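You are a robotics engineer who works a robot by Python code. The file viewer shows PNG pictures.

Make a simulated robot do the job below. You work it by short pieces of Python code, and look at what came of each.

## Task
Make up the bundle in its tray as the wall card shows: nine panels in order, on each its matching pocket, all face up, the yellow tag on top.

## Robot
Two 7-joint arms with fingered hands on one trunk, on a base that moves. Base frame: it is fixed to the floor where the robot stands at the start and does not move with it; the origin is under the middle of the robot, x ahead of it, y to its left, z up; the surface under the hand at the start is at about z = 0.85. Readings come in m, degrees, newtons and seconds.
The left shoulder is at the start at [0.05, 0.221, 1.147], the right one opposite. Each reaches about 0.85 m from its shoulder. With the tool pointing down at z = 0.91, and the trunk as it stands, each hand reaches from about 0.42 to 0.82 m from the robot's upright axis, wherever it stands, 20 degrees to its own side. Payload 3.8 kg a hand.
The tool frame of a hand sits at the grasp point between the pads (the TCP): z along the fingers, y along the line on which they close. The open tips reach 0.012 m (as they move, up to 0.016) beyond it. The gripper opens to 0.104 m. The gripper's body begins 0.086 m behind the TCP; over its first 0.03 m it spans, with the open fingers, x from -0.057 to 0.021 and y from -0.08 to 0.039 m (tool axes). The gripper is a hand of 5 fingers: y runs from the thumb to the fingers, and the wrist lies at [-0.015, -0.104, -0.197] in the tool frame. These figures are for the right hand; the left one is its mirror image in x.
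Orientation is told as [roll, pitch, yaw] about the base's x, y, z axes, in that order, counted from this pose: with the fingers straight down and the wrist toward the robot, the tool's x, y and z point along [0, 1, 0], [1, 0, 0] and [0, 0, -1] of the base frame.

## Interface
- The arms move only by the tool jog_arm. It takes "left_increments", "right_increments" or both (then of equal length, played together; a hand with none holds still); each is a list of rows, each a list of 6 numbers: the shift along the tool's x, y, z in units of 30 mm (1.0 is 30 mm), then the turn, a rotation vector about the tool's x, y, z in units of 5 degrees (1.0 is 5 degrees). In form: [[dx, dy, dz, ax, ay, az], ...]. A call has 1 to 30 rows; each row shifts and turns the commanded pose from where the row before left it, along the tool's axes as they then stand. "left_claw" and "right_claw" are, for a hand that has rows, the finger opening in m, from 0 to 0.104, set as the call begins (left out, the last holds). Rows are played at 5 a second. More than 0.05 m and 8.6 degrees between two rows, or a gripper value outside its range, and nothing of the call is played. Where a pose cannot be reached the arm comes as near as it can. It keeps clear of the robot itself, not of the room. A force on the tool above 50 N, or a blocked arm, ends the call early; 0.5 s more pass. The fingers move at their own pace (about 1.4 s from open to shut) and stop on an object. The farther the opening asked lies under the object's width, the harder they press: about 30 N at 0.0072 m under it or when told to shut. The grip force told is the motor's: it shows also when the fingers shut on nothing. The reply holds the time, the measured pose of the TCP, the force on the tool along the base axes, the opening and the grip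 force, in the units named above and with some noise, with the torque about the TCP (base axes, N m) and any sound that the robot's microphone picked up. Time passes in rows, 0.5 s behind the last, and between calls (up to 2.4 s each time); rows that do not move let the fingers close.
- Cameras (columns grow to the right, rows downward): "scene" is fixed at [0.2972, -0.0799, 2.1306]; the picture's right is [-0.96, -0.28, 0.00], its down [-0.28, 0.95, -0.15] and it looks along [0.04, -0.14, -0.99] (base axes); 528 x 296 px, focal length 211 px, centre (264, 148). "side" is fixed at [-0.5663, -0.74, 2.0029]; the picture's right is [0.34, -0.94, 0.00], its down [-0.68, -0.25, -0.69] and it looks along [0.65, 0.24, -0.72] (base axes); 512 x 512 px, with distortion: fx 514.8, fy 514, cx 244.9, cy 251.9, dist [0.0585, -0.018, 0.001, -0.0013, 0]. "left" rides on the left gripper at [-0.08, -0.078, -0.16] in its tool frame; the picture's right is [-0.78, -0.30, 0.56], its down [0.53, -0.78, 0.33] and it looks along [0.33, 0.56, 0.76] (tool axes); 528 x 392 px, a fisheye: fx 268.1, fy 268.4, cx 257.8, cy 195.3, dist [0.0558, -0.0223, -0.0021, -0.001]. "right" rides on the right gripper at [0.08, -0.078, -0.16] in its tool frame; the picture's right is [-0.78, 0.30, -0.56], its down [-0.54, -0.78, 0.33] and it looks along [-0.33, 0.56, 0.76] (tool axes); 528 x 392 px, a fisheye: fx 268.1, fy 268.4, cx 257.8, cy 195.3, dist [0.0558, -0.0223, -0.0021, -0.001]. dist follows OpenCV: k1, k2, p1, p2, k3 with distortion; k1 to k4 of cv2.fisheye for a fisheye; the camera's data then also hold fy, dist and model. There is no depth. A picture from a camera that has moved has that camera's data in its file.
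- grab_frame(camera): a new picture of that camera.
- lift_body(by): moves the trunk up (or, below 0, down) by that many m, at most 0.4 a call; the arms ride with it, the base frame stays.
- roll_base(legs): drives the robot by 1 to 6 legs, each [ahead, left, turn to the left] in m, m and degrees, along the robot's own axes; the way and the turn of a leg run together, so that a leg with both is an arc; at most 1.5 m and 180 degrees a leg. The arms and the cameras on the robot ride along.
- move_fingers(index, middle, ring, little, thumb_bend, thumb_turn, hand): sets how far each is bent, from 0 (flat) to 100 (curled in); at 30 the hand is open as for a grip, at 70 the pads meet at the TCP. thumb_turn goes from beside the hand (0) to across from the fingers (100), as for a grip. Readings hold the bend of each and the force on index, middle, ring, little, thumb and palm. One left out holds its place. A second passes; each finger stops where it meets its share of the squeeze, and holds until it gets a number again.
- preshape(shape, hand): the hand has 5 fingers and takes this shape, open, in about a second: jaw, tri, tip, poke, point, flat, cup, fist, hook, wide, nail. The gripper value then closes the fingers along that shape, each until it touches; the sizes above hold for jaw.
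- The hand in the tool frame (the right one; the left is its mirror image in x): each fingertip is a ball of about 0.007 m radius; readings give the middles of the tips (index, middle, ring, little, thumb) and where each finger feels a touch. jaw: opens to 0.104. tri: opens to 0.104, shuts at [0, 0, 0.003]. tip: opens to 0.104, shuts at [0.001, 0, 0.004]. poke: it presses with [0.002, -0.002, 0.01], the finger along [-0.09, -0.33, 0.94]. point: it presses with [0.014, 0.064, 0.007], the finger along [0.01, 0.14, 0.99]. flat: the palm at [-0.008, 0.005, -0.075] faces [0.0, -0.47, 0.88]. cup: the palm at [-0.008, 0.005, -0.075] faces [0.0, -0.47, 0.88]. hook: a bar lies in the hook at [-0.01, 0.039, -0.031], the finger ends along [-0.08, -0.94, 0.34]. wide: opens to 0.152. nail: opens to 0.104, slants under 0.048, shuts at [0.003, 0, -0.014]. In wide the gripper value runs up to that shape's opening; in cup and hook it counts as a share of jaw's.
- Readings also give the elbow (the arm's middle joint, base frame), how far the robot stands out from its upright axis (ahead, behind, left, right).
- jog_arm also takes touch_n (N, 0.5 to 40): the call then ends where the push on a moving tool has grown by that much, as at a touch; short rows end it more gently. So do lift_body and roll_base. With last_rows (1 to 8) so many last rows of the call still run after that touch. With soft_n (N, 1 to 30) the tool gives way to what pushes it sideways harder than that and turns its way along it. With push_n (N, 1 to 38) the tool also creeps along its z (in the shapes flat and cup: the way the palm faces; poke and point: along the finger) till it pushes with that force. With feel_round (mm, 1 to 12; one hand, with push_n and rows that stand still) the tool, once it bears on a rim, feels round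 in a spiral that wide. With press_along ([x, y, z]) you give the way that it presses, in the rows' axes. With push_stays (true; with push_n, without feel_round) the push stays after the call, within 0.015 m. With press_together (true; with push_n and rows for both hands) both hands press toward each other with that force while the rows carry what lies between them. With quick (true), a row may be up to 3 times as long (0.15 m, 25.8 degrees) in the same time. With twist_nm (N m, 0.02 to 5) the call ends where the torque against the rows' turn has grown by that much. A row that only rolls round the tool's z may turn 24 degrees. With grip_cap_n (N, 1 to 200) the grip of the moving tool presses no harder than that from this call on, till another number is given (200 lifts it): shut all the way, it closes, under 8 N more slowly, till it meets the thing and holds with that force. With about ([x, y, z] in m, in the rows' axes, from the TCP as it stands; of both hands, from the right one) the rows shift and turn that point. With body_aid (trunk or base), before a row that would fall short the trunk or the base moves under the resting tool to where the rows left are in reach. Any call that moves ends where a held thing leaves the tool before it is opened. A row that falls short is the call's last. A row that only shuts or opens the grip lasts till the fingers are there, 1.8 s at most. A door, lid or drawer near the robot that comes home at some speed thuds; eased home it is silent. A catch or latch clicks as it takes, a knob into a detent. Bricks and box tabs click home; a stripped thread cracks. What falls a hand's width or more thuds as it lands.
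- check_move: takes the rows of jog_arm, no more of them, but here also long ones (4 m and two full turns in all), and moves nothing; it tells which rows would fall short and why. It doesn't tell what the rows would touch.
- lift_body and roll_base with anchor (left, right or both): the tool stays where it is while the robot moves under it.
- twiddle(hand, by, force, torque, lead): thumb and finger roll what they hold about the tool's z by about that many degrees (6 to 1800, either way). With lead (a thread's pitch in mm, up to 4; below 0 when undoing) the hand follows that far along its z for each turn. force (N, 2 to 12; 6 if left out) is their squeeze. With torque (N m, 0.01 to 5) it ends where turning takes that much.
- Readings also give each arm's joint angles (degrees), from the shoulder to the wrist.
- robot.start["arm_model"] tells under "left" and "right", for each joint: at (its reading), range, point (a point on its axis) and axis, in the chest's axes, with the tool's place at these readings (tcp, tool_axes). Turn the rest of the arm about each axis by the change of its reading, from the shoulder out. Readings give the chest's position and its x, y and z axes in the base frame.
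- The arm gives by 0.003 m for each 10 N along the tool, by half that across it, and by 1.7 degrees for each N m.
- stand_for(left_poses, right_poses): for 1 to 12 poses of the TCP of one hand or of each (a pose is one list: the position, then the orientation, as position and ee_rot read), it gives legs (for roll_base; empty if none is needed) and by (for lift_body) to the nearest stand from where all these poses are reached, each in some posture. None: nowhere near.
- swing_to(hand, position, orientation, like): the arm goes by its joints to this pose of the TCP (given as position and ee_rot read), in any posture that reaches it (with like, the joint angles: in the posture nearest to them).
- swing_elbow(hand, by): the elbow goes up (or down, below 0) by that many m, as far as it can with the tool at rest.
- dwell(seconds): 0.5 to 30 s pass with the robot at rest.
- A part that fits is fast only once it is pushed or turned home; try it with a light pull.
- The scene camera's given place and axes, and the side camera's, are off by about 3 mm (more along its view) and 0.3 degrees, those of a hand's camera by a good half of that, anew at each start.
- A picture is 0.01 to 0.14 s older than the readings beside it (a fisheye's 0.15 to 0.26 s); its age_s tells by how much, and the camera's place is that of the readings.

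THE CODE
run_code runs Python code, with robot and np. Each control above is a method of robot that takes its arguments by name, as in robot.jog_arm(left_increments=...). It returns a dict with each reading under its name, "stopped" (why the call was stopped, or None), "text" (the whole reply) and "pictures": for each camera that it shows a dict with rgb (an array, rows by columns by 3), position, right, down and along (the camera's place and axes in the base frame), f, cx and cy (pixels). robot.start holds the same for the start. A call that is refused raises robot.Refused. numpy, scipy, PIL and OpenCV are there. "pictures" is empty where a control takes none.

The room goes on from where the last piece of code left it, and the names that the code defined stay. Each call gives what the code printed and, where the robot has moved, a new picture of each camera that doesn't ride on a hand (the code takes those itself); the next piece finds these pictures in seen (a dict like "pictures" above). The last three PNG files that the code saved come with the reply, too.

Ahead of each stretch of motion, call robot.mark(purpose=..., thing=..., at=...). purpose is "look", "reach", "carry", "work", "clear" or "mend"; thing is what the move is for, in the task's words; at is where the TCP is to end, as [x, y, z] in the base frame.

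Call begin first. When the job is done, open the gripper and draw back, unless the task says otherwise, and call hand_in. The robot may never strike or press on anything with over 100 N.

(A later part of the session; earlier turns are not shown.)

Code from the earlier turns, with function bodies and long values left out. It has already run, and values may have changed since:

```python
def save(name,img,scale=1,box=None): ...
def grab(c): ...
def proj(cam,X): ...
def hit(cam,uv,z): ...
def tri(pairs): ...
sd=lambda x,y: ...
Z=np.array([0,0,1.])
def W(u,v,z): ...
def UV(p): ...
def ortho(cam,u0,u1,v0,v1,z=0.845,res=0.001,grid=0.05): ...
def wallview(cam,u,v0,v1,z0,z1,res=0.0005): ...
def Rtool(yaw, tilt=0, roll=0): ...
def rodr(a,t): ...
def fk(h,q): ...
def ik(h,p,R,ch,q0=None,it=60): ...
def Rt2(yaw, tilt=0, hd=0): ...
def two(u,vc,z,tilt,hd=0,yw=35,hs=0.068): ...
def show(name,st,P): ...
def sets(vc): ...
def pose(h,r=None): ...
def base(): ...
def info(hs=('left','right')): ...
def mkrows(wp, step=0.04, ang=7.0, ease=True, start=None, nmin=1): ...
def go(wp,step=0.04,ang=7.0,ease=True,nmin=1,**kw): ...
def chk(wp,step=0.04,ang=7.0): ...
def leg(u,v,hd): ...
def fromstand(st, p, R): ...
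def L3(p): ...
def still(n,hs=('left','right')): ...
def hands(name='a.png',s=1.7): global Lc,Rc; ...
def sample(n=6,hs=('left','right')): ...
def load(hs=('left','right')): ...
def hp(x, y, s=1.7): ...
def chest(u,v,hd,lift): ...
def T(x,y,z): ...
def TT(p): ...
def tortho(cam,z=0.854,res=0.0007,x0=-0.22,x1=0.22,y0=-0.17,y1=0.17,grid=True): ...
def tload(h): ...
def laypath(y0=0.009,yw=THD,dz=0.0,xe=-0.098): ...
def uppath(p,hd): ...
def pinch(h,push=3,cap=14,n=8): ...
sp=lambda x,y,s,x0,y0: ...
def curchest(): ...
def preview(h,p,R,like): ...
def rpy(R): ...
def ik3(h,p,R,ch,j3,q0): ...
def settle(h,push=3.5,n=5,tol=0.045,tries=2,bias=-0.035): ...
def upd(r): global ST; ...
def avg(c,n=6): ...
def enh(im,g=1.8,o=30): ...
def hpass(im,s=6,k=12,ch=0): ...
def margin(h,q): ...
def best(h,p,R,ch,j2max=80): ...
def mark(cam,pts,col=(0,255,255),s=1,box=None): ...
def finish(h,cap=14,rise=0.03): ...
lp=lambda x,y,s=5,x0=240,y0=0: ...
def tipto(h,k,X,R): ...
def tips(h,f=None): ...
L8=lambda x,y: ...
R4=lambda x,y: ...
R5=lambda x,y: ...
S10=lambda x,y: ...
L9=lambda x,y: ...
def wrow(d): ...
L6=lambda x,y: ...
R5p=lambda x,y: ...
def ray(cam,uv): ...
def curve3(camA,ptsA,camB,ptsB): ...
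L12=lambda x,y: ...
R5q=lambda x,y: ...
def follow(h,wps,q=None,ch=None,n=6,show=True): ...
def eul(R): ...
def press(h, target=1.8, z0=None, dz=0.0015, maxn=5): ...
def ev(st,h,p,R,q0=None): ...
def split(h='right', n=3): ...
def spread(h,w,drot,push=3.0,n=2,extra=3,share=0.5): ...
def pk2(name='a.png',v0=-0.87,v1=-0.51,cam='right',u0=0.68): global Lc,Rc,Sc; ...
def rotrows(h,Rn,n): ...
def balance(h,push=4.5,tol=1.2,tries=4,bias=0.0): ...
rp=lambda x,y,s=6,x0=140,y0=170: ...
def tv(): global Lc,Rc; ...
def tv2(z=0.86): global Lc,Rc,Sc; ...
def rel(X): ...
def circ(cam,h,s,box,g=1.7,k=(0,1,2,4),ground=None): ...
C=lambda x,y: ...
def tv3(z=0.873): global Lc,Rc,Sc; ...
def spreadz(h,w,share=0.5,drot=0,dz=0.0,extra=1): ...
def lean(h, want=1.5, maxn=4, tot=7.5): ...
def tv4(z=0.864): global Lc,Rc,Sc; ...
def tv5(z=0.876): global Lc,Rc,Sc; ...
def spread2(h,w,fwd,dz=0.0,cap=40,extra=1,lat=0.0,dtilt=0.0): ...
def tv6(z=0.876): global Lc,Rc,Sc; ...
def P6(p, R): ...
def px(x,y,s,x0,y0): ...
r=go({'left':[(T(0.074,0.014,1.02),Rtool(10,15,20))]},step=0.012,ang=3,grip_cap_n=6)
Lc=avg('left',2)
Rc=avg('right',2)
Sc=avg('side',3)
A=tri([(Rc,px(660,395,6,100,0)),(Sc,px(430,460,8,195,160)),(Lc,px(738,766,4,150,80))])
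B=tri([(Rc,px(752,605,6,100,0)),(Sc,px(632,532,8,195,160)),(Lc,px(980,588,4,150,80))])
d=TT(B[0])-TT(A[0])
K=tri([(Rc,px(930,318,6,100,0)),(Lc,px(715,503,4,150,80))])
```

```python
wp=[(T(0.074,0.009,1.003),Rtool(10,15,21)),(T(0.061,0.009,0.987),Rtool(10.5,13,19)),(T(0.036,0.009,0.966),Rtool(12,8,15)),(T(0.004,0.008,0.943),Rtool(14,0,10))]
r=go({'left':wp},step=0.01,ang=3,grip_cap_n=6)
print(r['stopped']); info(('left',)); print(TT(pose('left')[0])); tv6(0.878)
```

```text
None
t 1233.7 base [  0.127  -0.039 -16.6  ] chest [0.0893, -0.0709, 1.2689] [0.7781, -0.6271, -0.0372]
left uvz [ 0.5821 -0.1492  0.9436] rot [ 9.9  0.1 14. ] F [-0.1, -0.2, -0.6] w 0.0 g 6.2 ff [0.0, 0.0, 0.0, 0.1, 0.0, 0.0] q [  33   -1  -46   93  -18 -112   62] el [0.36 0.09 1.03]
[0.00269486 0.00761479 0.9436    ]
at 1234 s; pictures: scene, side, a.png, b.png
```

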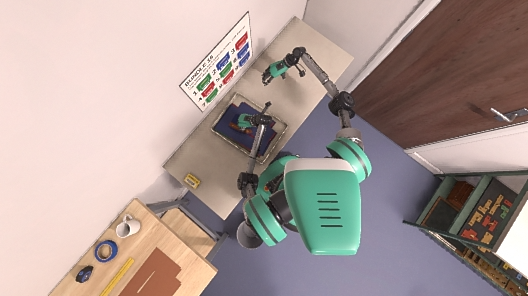

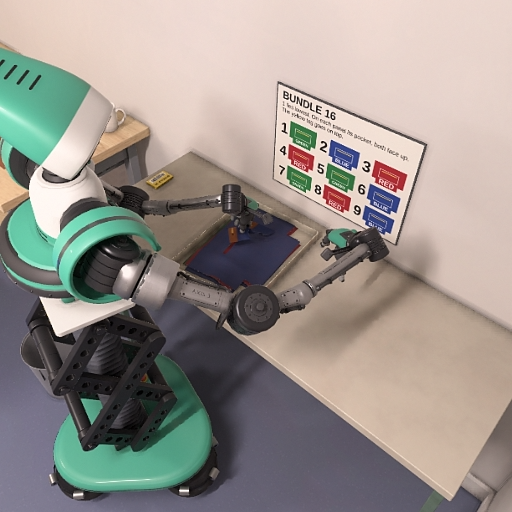

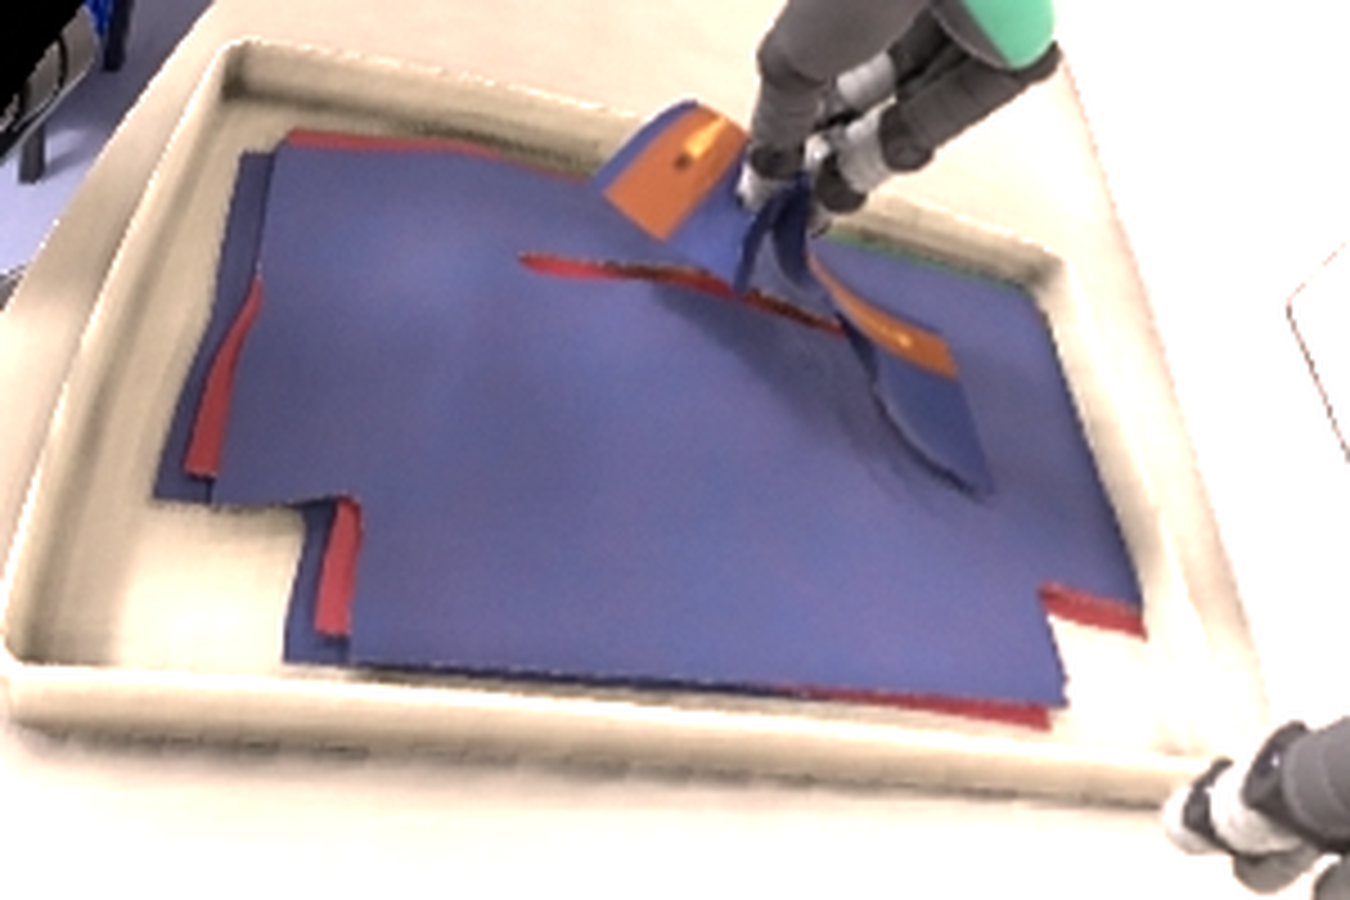

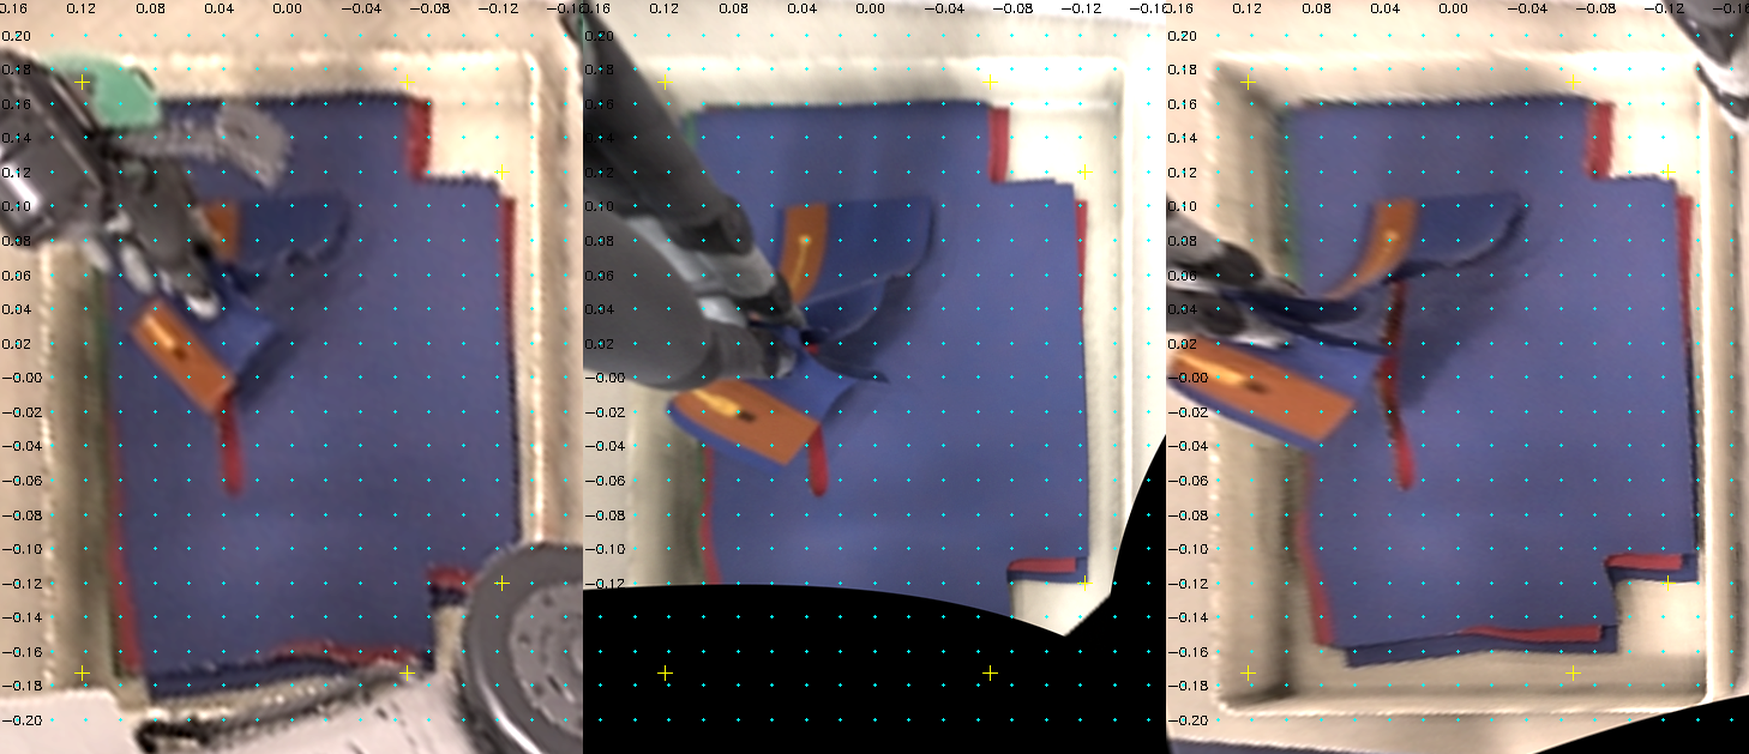

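```python
wp=[(T(-0.02,0.006,0.924),Rtool(13,-9,6)),(T(-0.028,0.005,0.908),Rtool(12,-9,4)),(T(-0.028,0.005,0.895),Rtool(11,0,3))]
r=go({'left':wp},step=0.008,ang=3,grip_cap_n=6)
print(r['stopped']); info(('left',)); print(TT(pose('left')[0])); tv6(0.881)
save('c.png',enh(Lc['rgb'],2.2,10),4,(150,80,420,380))
```

```text
None
t 1236.4 base [  0.127  -0.039 -16.6  ] chest [0.0892, -0.0708, 1.2689] [0.7781, -0.6271, -0.0371]
left uvz [ 0.5519 -0.1531  0.8937] rot [ 2.9  0.3 11. ] F [-0.6, -0.7, 0.2] w 0.0 g 6.3 ff [0.0, 0.0, 0.1, 0.1, 0.1, 0.0] q [  23    2  -48   99  -20 -103   67] el [0.33 0.12 1.  ]
[-0.02777164  0.00591703  0.8937    ]
at 1236 s; pictures: scene, side, a.png, b.png, c.png
```

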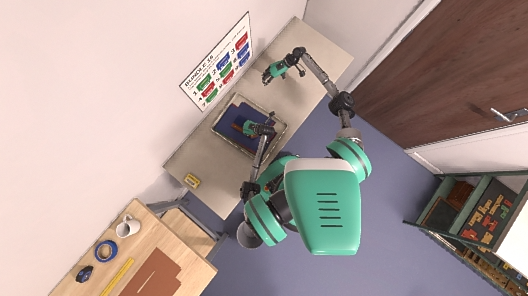

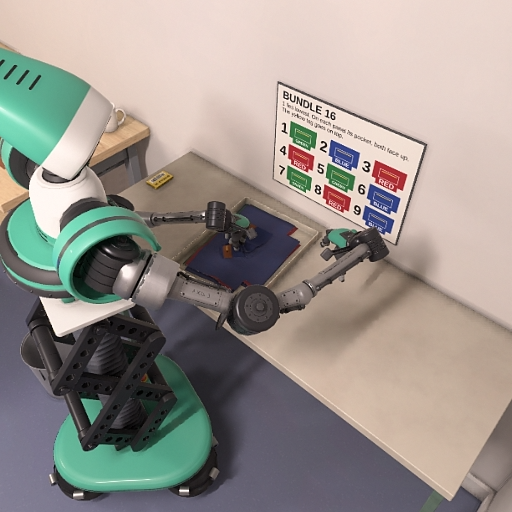

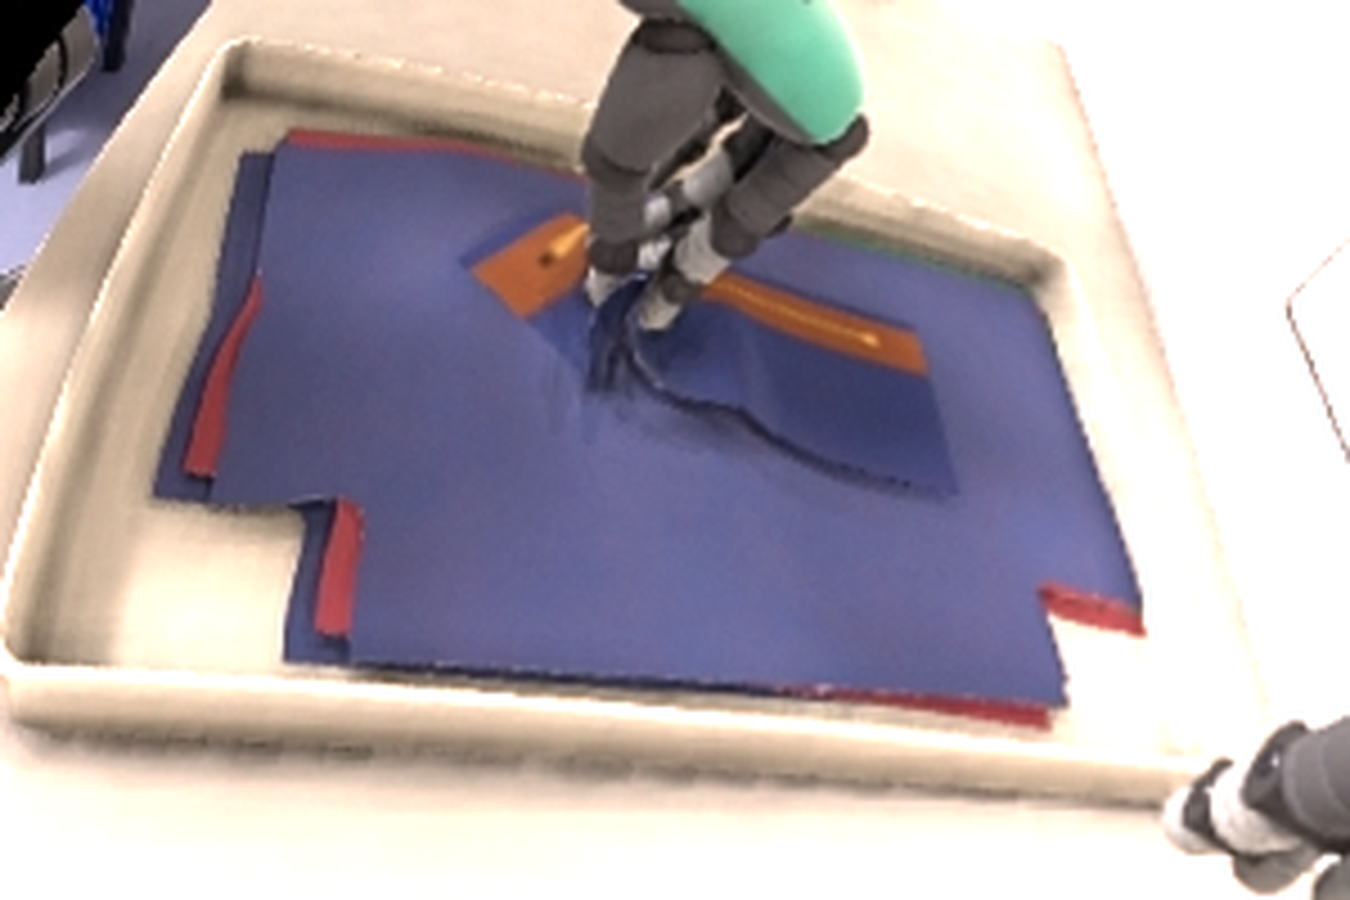

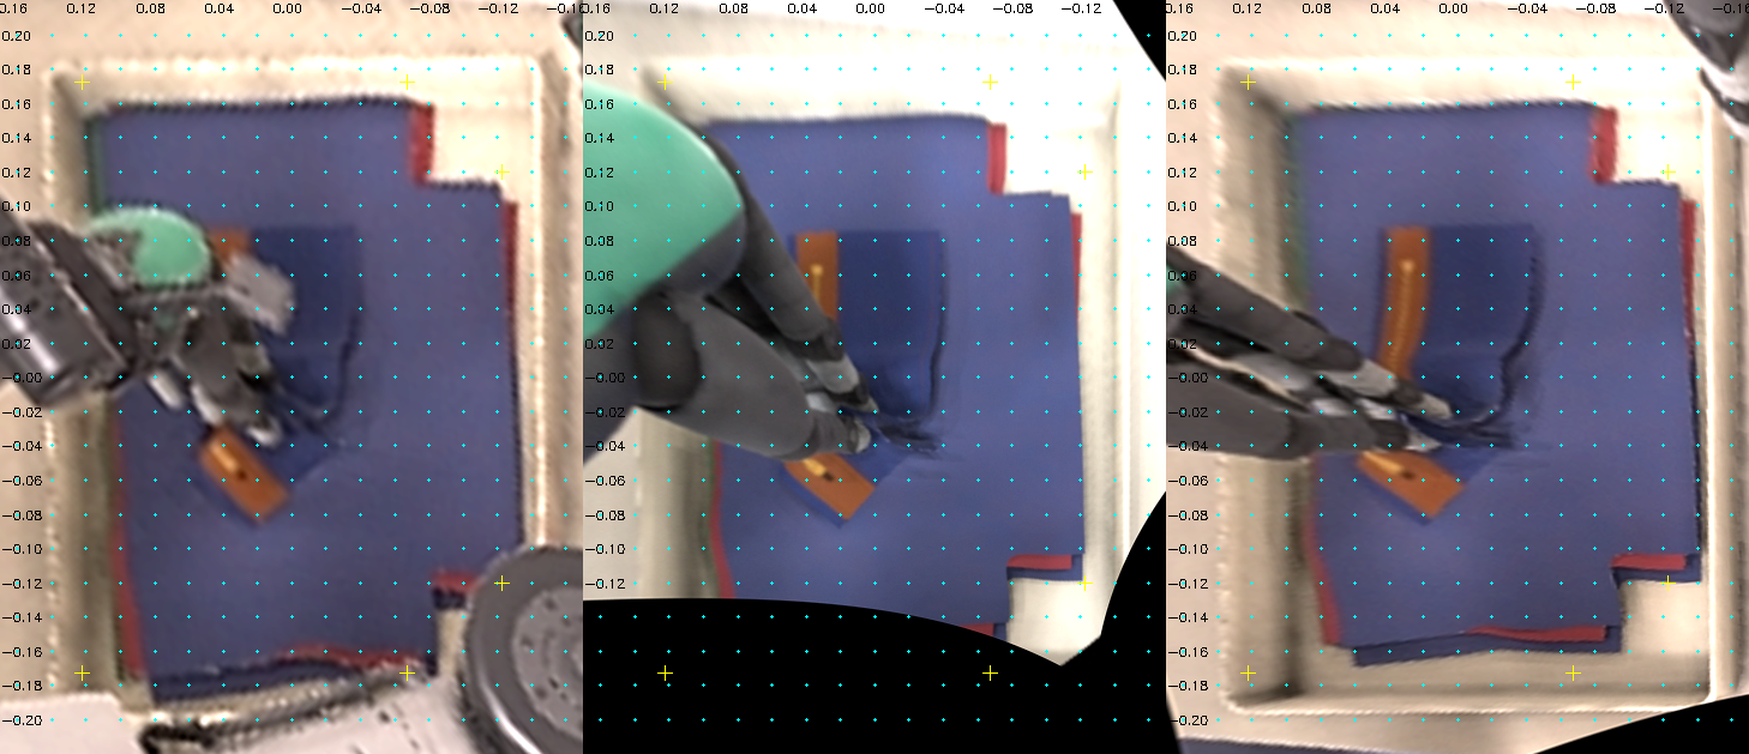

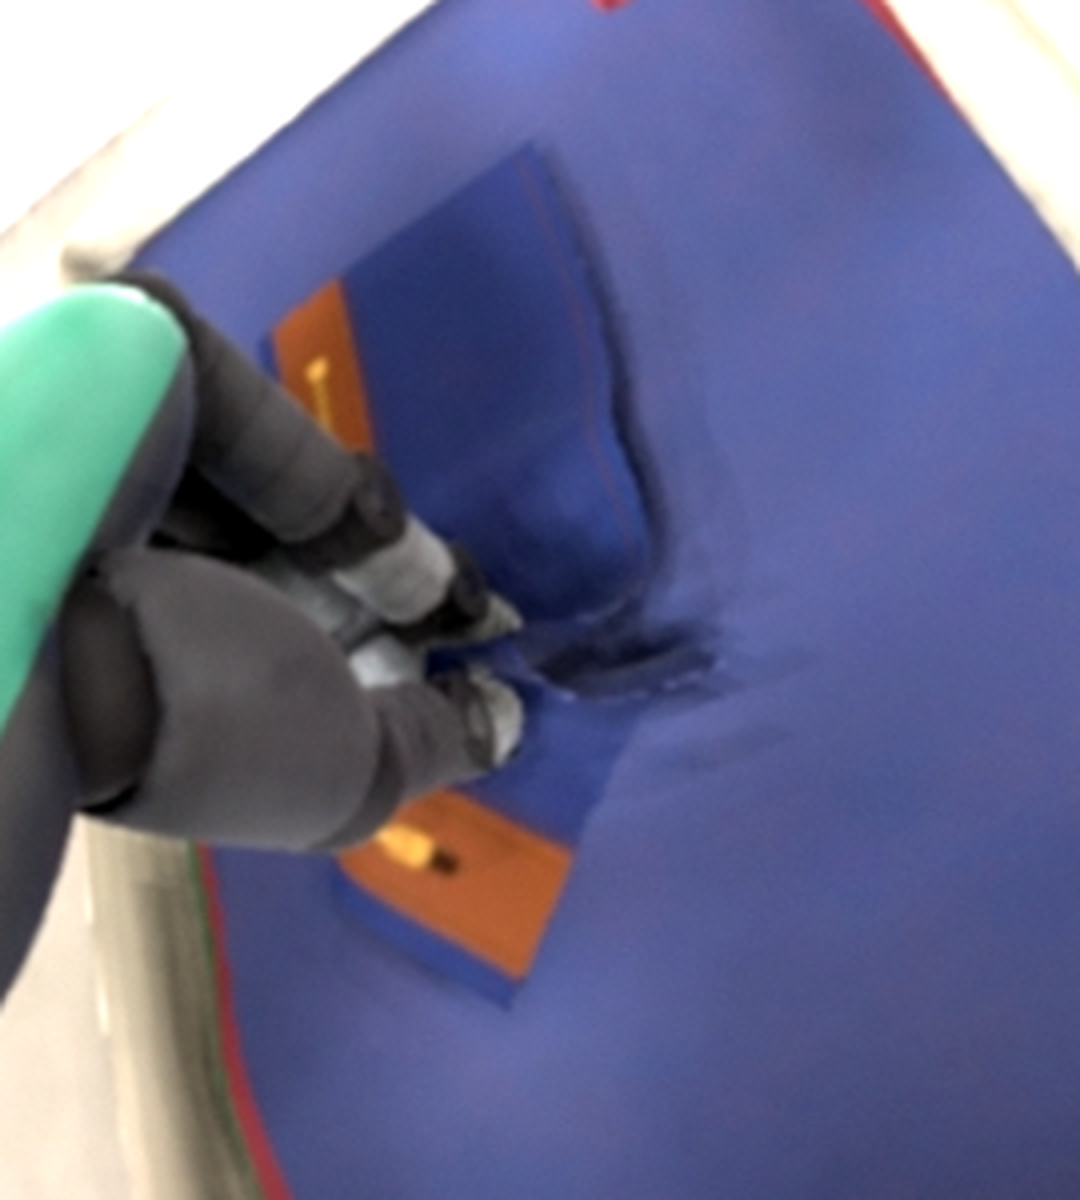

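```python
press('left',2.6,z0=0.884)
split('left'); info(('left',)); print(TT(pose('left')[0]))
```

```text
press z 0.8845 F 1.93 tx 0.005
  F 1.96 tx 0.005 thumb 0.75 fingers 1.21 Fuv [-0.58  0.39] w 0.0 tips [[np.float64(0.5514), np.float64(-0.1416), np.float64(0.8792)], [np.float64(0.5475), np.float64(-0.1266), np.float64(0.8848)], [np.float64(0.5426), np.float64(-0.1544), np.float64(0.8802)]]
t 1237.7 base [  0.127  -0.039 -16.6  ] chest [0.0891, -0.0707, 1.2689] [0.7781, -0.6271, -0.037]
left uvz [ 0.5522 -0.1536  0.8845] rot [ 3.1  0.  11.2] F [-0.3, 0.7, 2.1] w 0.0 g 5.6 ff [0.0, 0.1, 0.0, 0.0, 0.0, 0.0] q [  22    2  -48   98  -20 -102   68] el [0.32 0.12 1.  ]
[-0.02752203  0.0054724   0.8845    ]
at 1238 s; pictures: scene, side
```

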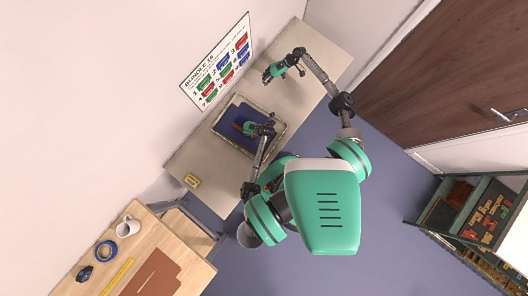

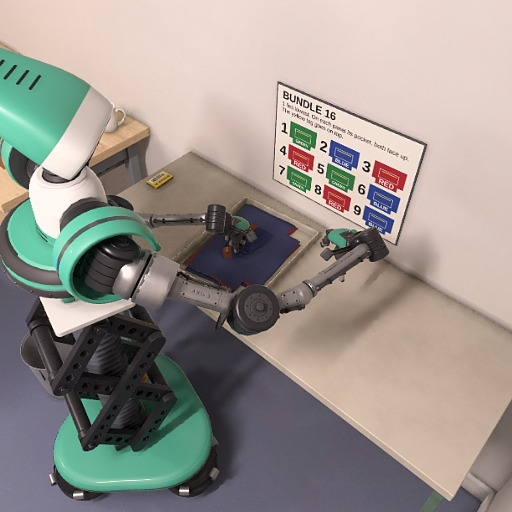

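```python
robot.mark(purpose="work",thing="spread blue pocket flat",at=list(map(float,T(-0.046,0.005,0.879))))
n=7
r=upd(robot.jog_arm(left_increments=[[0,-0.018/n/0.03,0.003/n/0.03,-3.0/n/5,0,0]]*n,left_claw=0.104,push_n=2.5,grip_cap_n=40))
print(r['stopped']); split('left'); print(TT(pose('left')[0])); info(('left',)); tv6(0.881)
save('c.png',enh(Lc['rgb'],2.2,10),4,(150,80,420,380))
```

```text
None
  F 0.00 tx -0.005 thumb -0.04 fingers 0.04 Fuv [-1.   -0.19] w 0.0982 tips [[np.float64(0.5899), np.float64(-0.1338), np.float64(0.8831)], [np.float64(0.5879), np.float64(-0.1186), np.float64(0.8862)], [np.float64(0.4758), np.float64(-0.1676), np.float64(0.8773)]]
[-0.04552759  0.00393304  0.8828    ]
t 1239.6 base [  0.127  -0.039 -16.6  ] chest [0.0892, -0.0707, 1.2689] [0.7781, -0.6271, -0.037]
left uvz [ 0.5343 -0.1564  0.8828] rot [ 2.8 -3.  11.2] F [-1.0, 0.2, 0.0] w 0.0982 g 0.1 ff [0.0, 0.1, 0.0, 0.0, 0.0, 0.0] q [  20    3  -52  100  -24 -102   71] el [0.31 0.13 1.  ]
at 1240 s; pictures: scene, side, a.png, b.png, c.png
```

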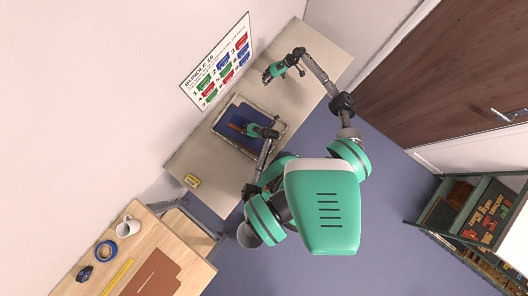

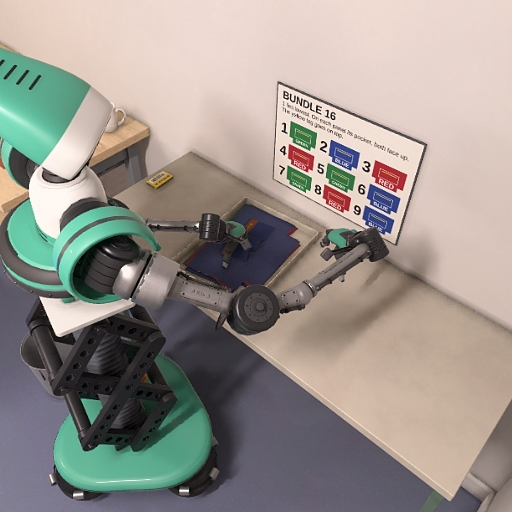

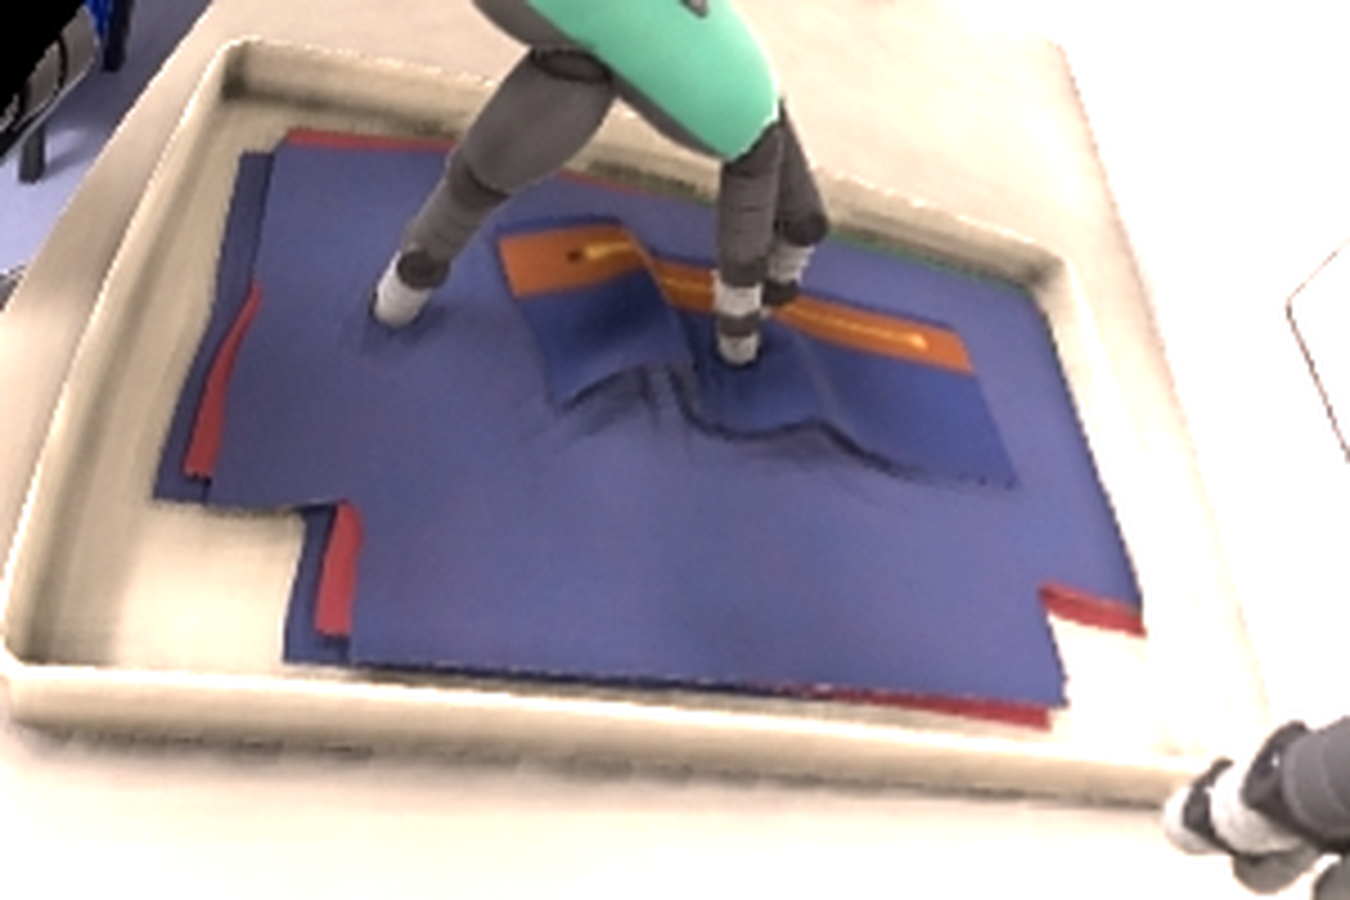

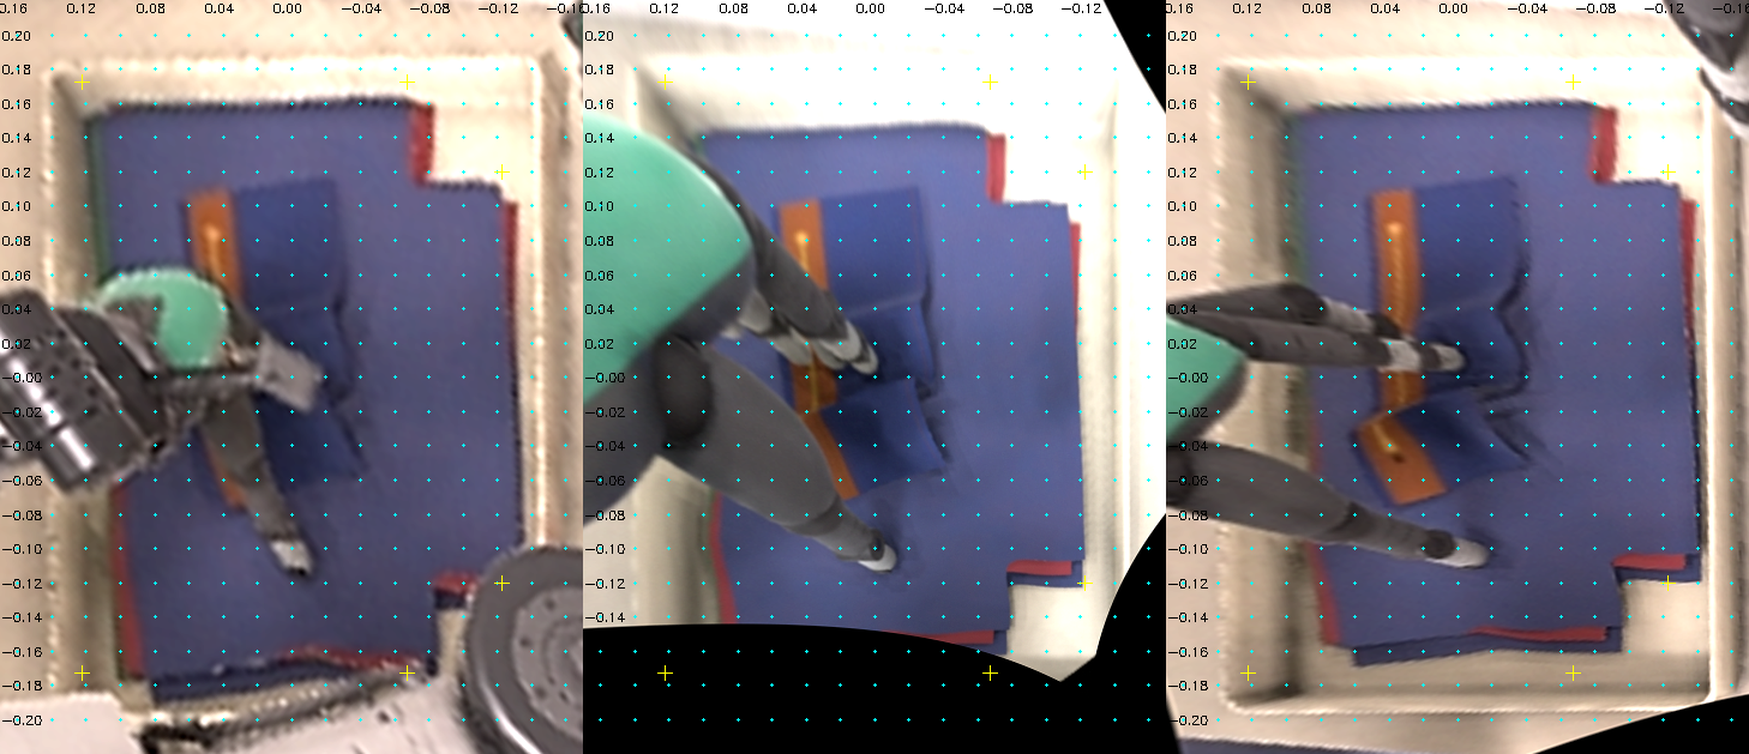

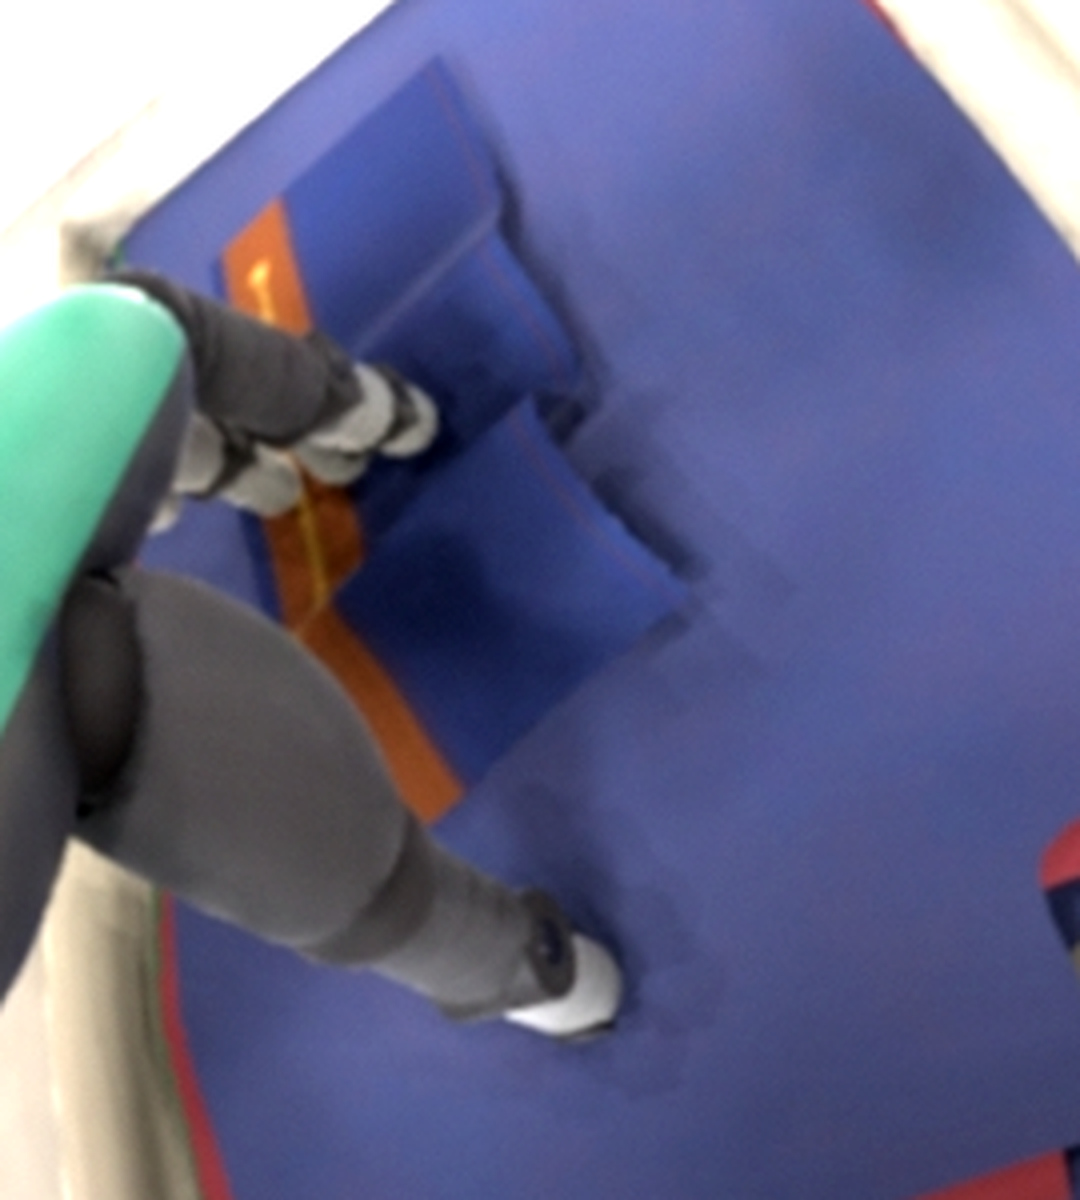

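```python
Lc=avg('left',4);Rc=avg('right',4)
save('a.png',enh(Rc['rgb'],2.6,10),10,(100,35,235,120))
save('c.png',enh(Lc['rgb'],2.8,15),6,(190,80,350,310))
```

```text
at 1240 s; pictures: a.png, c.png
```

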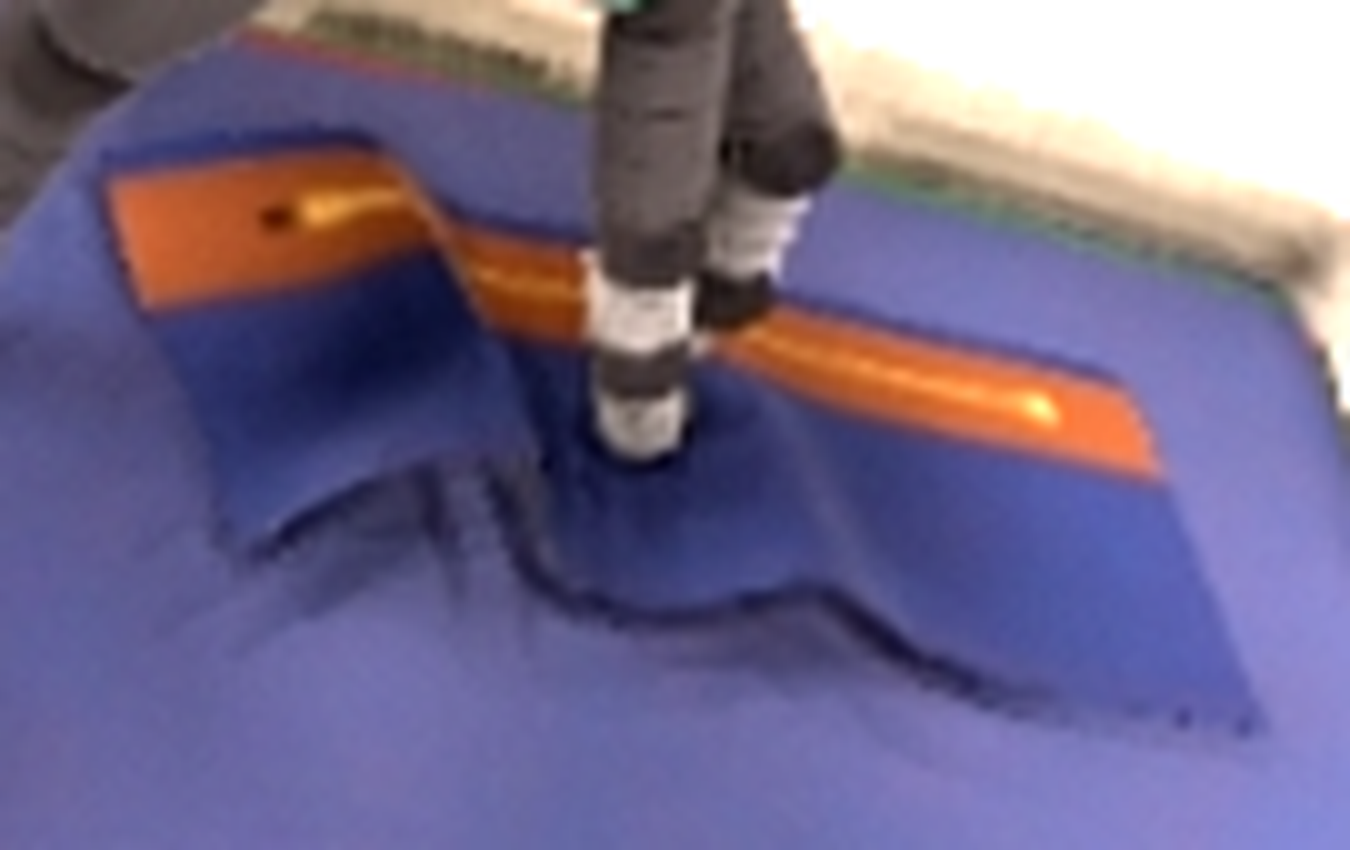

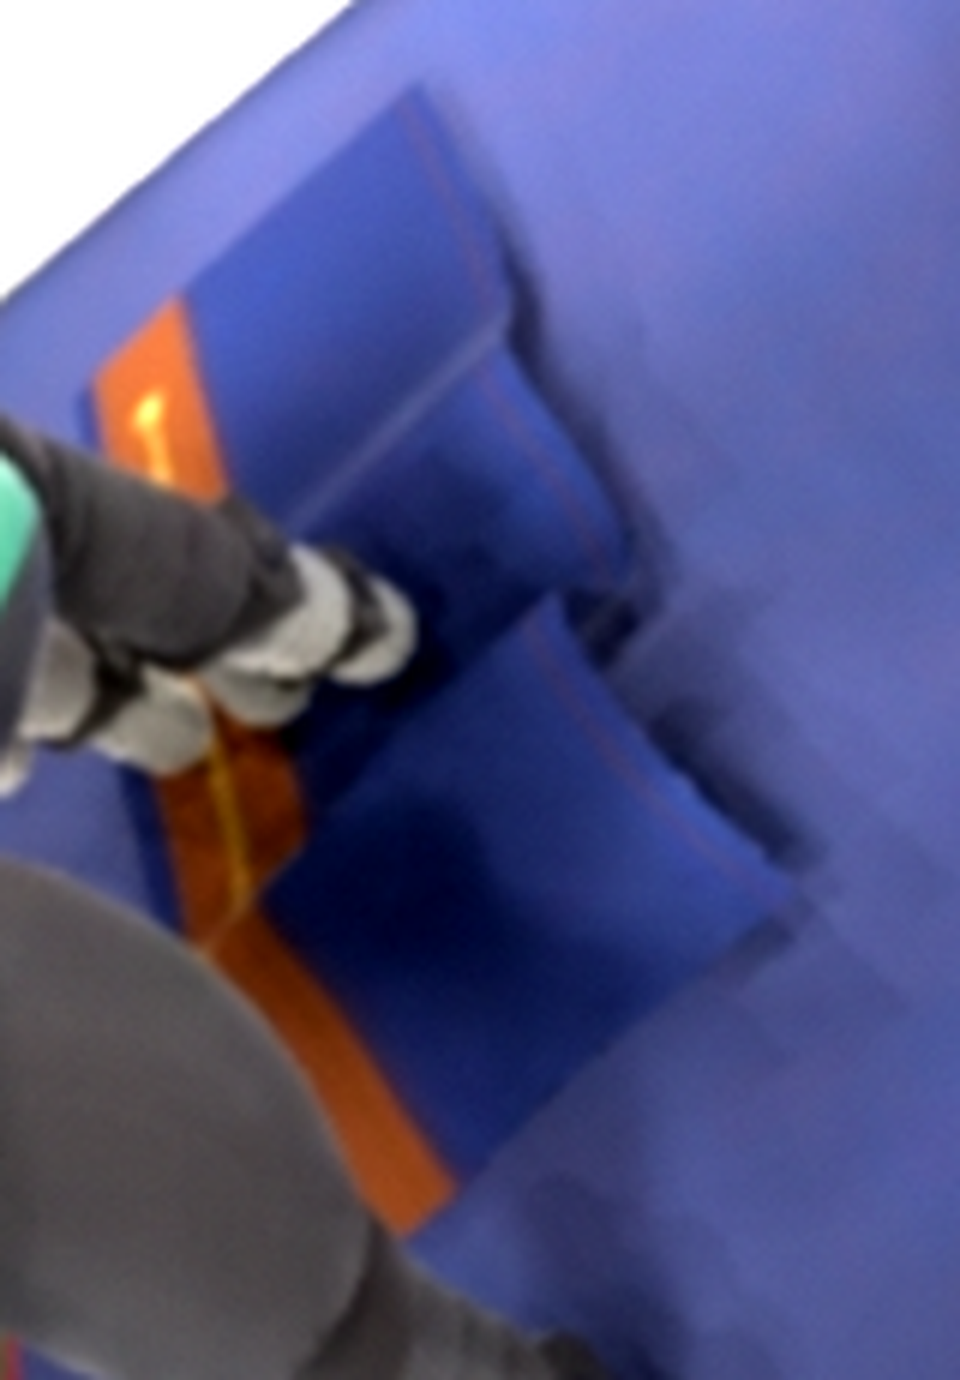

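```python
pts={'apexR':((535,460),(552,592)),'apexBand':((440,243),(262,900)),'nearR':((228,560),(805,890)),'nearBand':((147,312),(460,1190)),'ridge2R':((825,578),(508,335)),'farR':((1268,728),(418,83)),'farBand':((1166,480),(183,297)),'valleyR':((610,600),(632,570))}
for k,(a,b) in pts.items():
    X=tri([(Rc,px(*a,10,100,35)),(Lc,px(*b,6,190,80))]); print(k,TT(X[0]).round(4),X[1])
```

```text
apexR [-0.0135 -0.0307  0.8986] [array([0., 0.]), array([-0., -0.])]
apexBand [-0.0244  0.0257  0.8892] [array([-0.4,  0.3]), array([-0.8, -0.6])]
nearR [-0.0516 -0.0419  0.8801] [array([-0.,  0.]), array([-0.1, -0.1])]
nearBand [-0.0657  0.0133  0.8747] [array([-0.6,  0.2]), array([-0.7, -1. ])]
ridge2R [ 0.0347 -0.0313  0.89  ] [array([ 0.2, -0.1]), array([0.3, 0.2])]
farR [ 0.1258 -0.0206  0.8715] [array([-0.2,  0.3]), array([-0.5, -0.3])]
farBand [0.1195 0.0415 0.8696] [array([-0.2,  0.2]), array([-0.4, -0.2])]
valleyR [ 0.0052 -0.0299  0.8734] [array([-1.3,  0.8]), array([-2.1, -1.8])]
at 1240 s; pictures: none, as the robot has not moved
```

```python
p,R=pose('left')
robot.mark(purpose="work",thing="smooth blue pocket flat",at=list(map(float,T(-0.045,-0.008,0.882))))
r=go({'left':[(p+0.028*Z,R)]},step=0.012); print(r['stopped'])
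Rs=Rtool(7,1.5,2)
r=go({'left':[(T(-0.011,-0.007,0.913),Rs)]},left_claw=0.033,nmin=5,grip_cap_n=3); print(r['stopped'])
info(('left',))
r=go({'left':[(T(-0.011,-0.007,0.886),Rs)]},step=0.007,grip_cap_n=3); print(r['stopped'])
split('left'); info(('left',))
Lc=avg('left',2);Rc=avg('right',2)
save('a.png',enh(Rc['rgb'],2.6,10),10,(100,35,235,120))
save('c.png',enh(Lc['rgb'],2.6,15),4,(170,80,380,340))
```

```text
None
None
t 1242.5 base [  0.127  -0.039 -16.6  ] chest [0.0893, -0.0709, 1.2689] [0.7781, -0.6271, -0.0372]
left uvz [ 0.5699 -0.164   0.9142] rot [ 2.2 -1.2  7. ] F [0.0, 0.3, -0.4] w 0.0337 g 0.1 ff [0.0, 0.0, 0.0, 0.1, 0.0, 0.0] q [  25    2  -47   99  -19 -101   63] el [0.34 0.12 1.01]
None
  F -0.10 tx 0.003 thumb 0.01 fingers -0.11 Fuv [-0.2 -0.3] w 0.0316 tips [[np.float64(0.5895), np.float64(-0.15), np.float64(0.8824)], [np.float64(0.5875), np.float64(-0.1338), np.float64(0.8872)], [np.float64(0.5443), np.float64(-0.1661), np.float64(0.8825)]]
t 1244.2 base [  0.127  -0.039 -16.6  ] chest [0.0893, -0.0708, 1.269] [0.7781, -0.6271, -0.0371]
left uvz [ 0.5681 -0.1636  0.886 ] rot [ 1.8 -1.6  7. ] F [-0.3, -0.2, -0.1] w 0.0316 g 0.0 ff [0.0, 0.0, 0.0, 0.0, 0.0, 0.0] q [ 23   2 -47  96 -20 -97  65] el [0.33 0.12 1.  ]
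at 1244 s; pictures: scene, side, a.png, c.png
```

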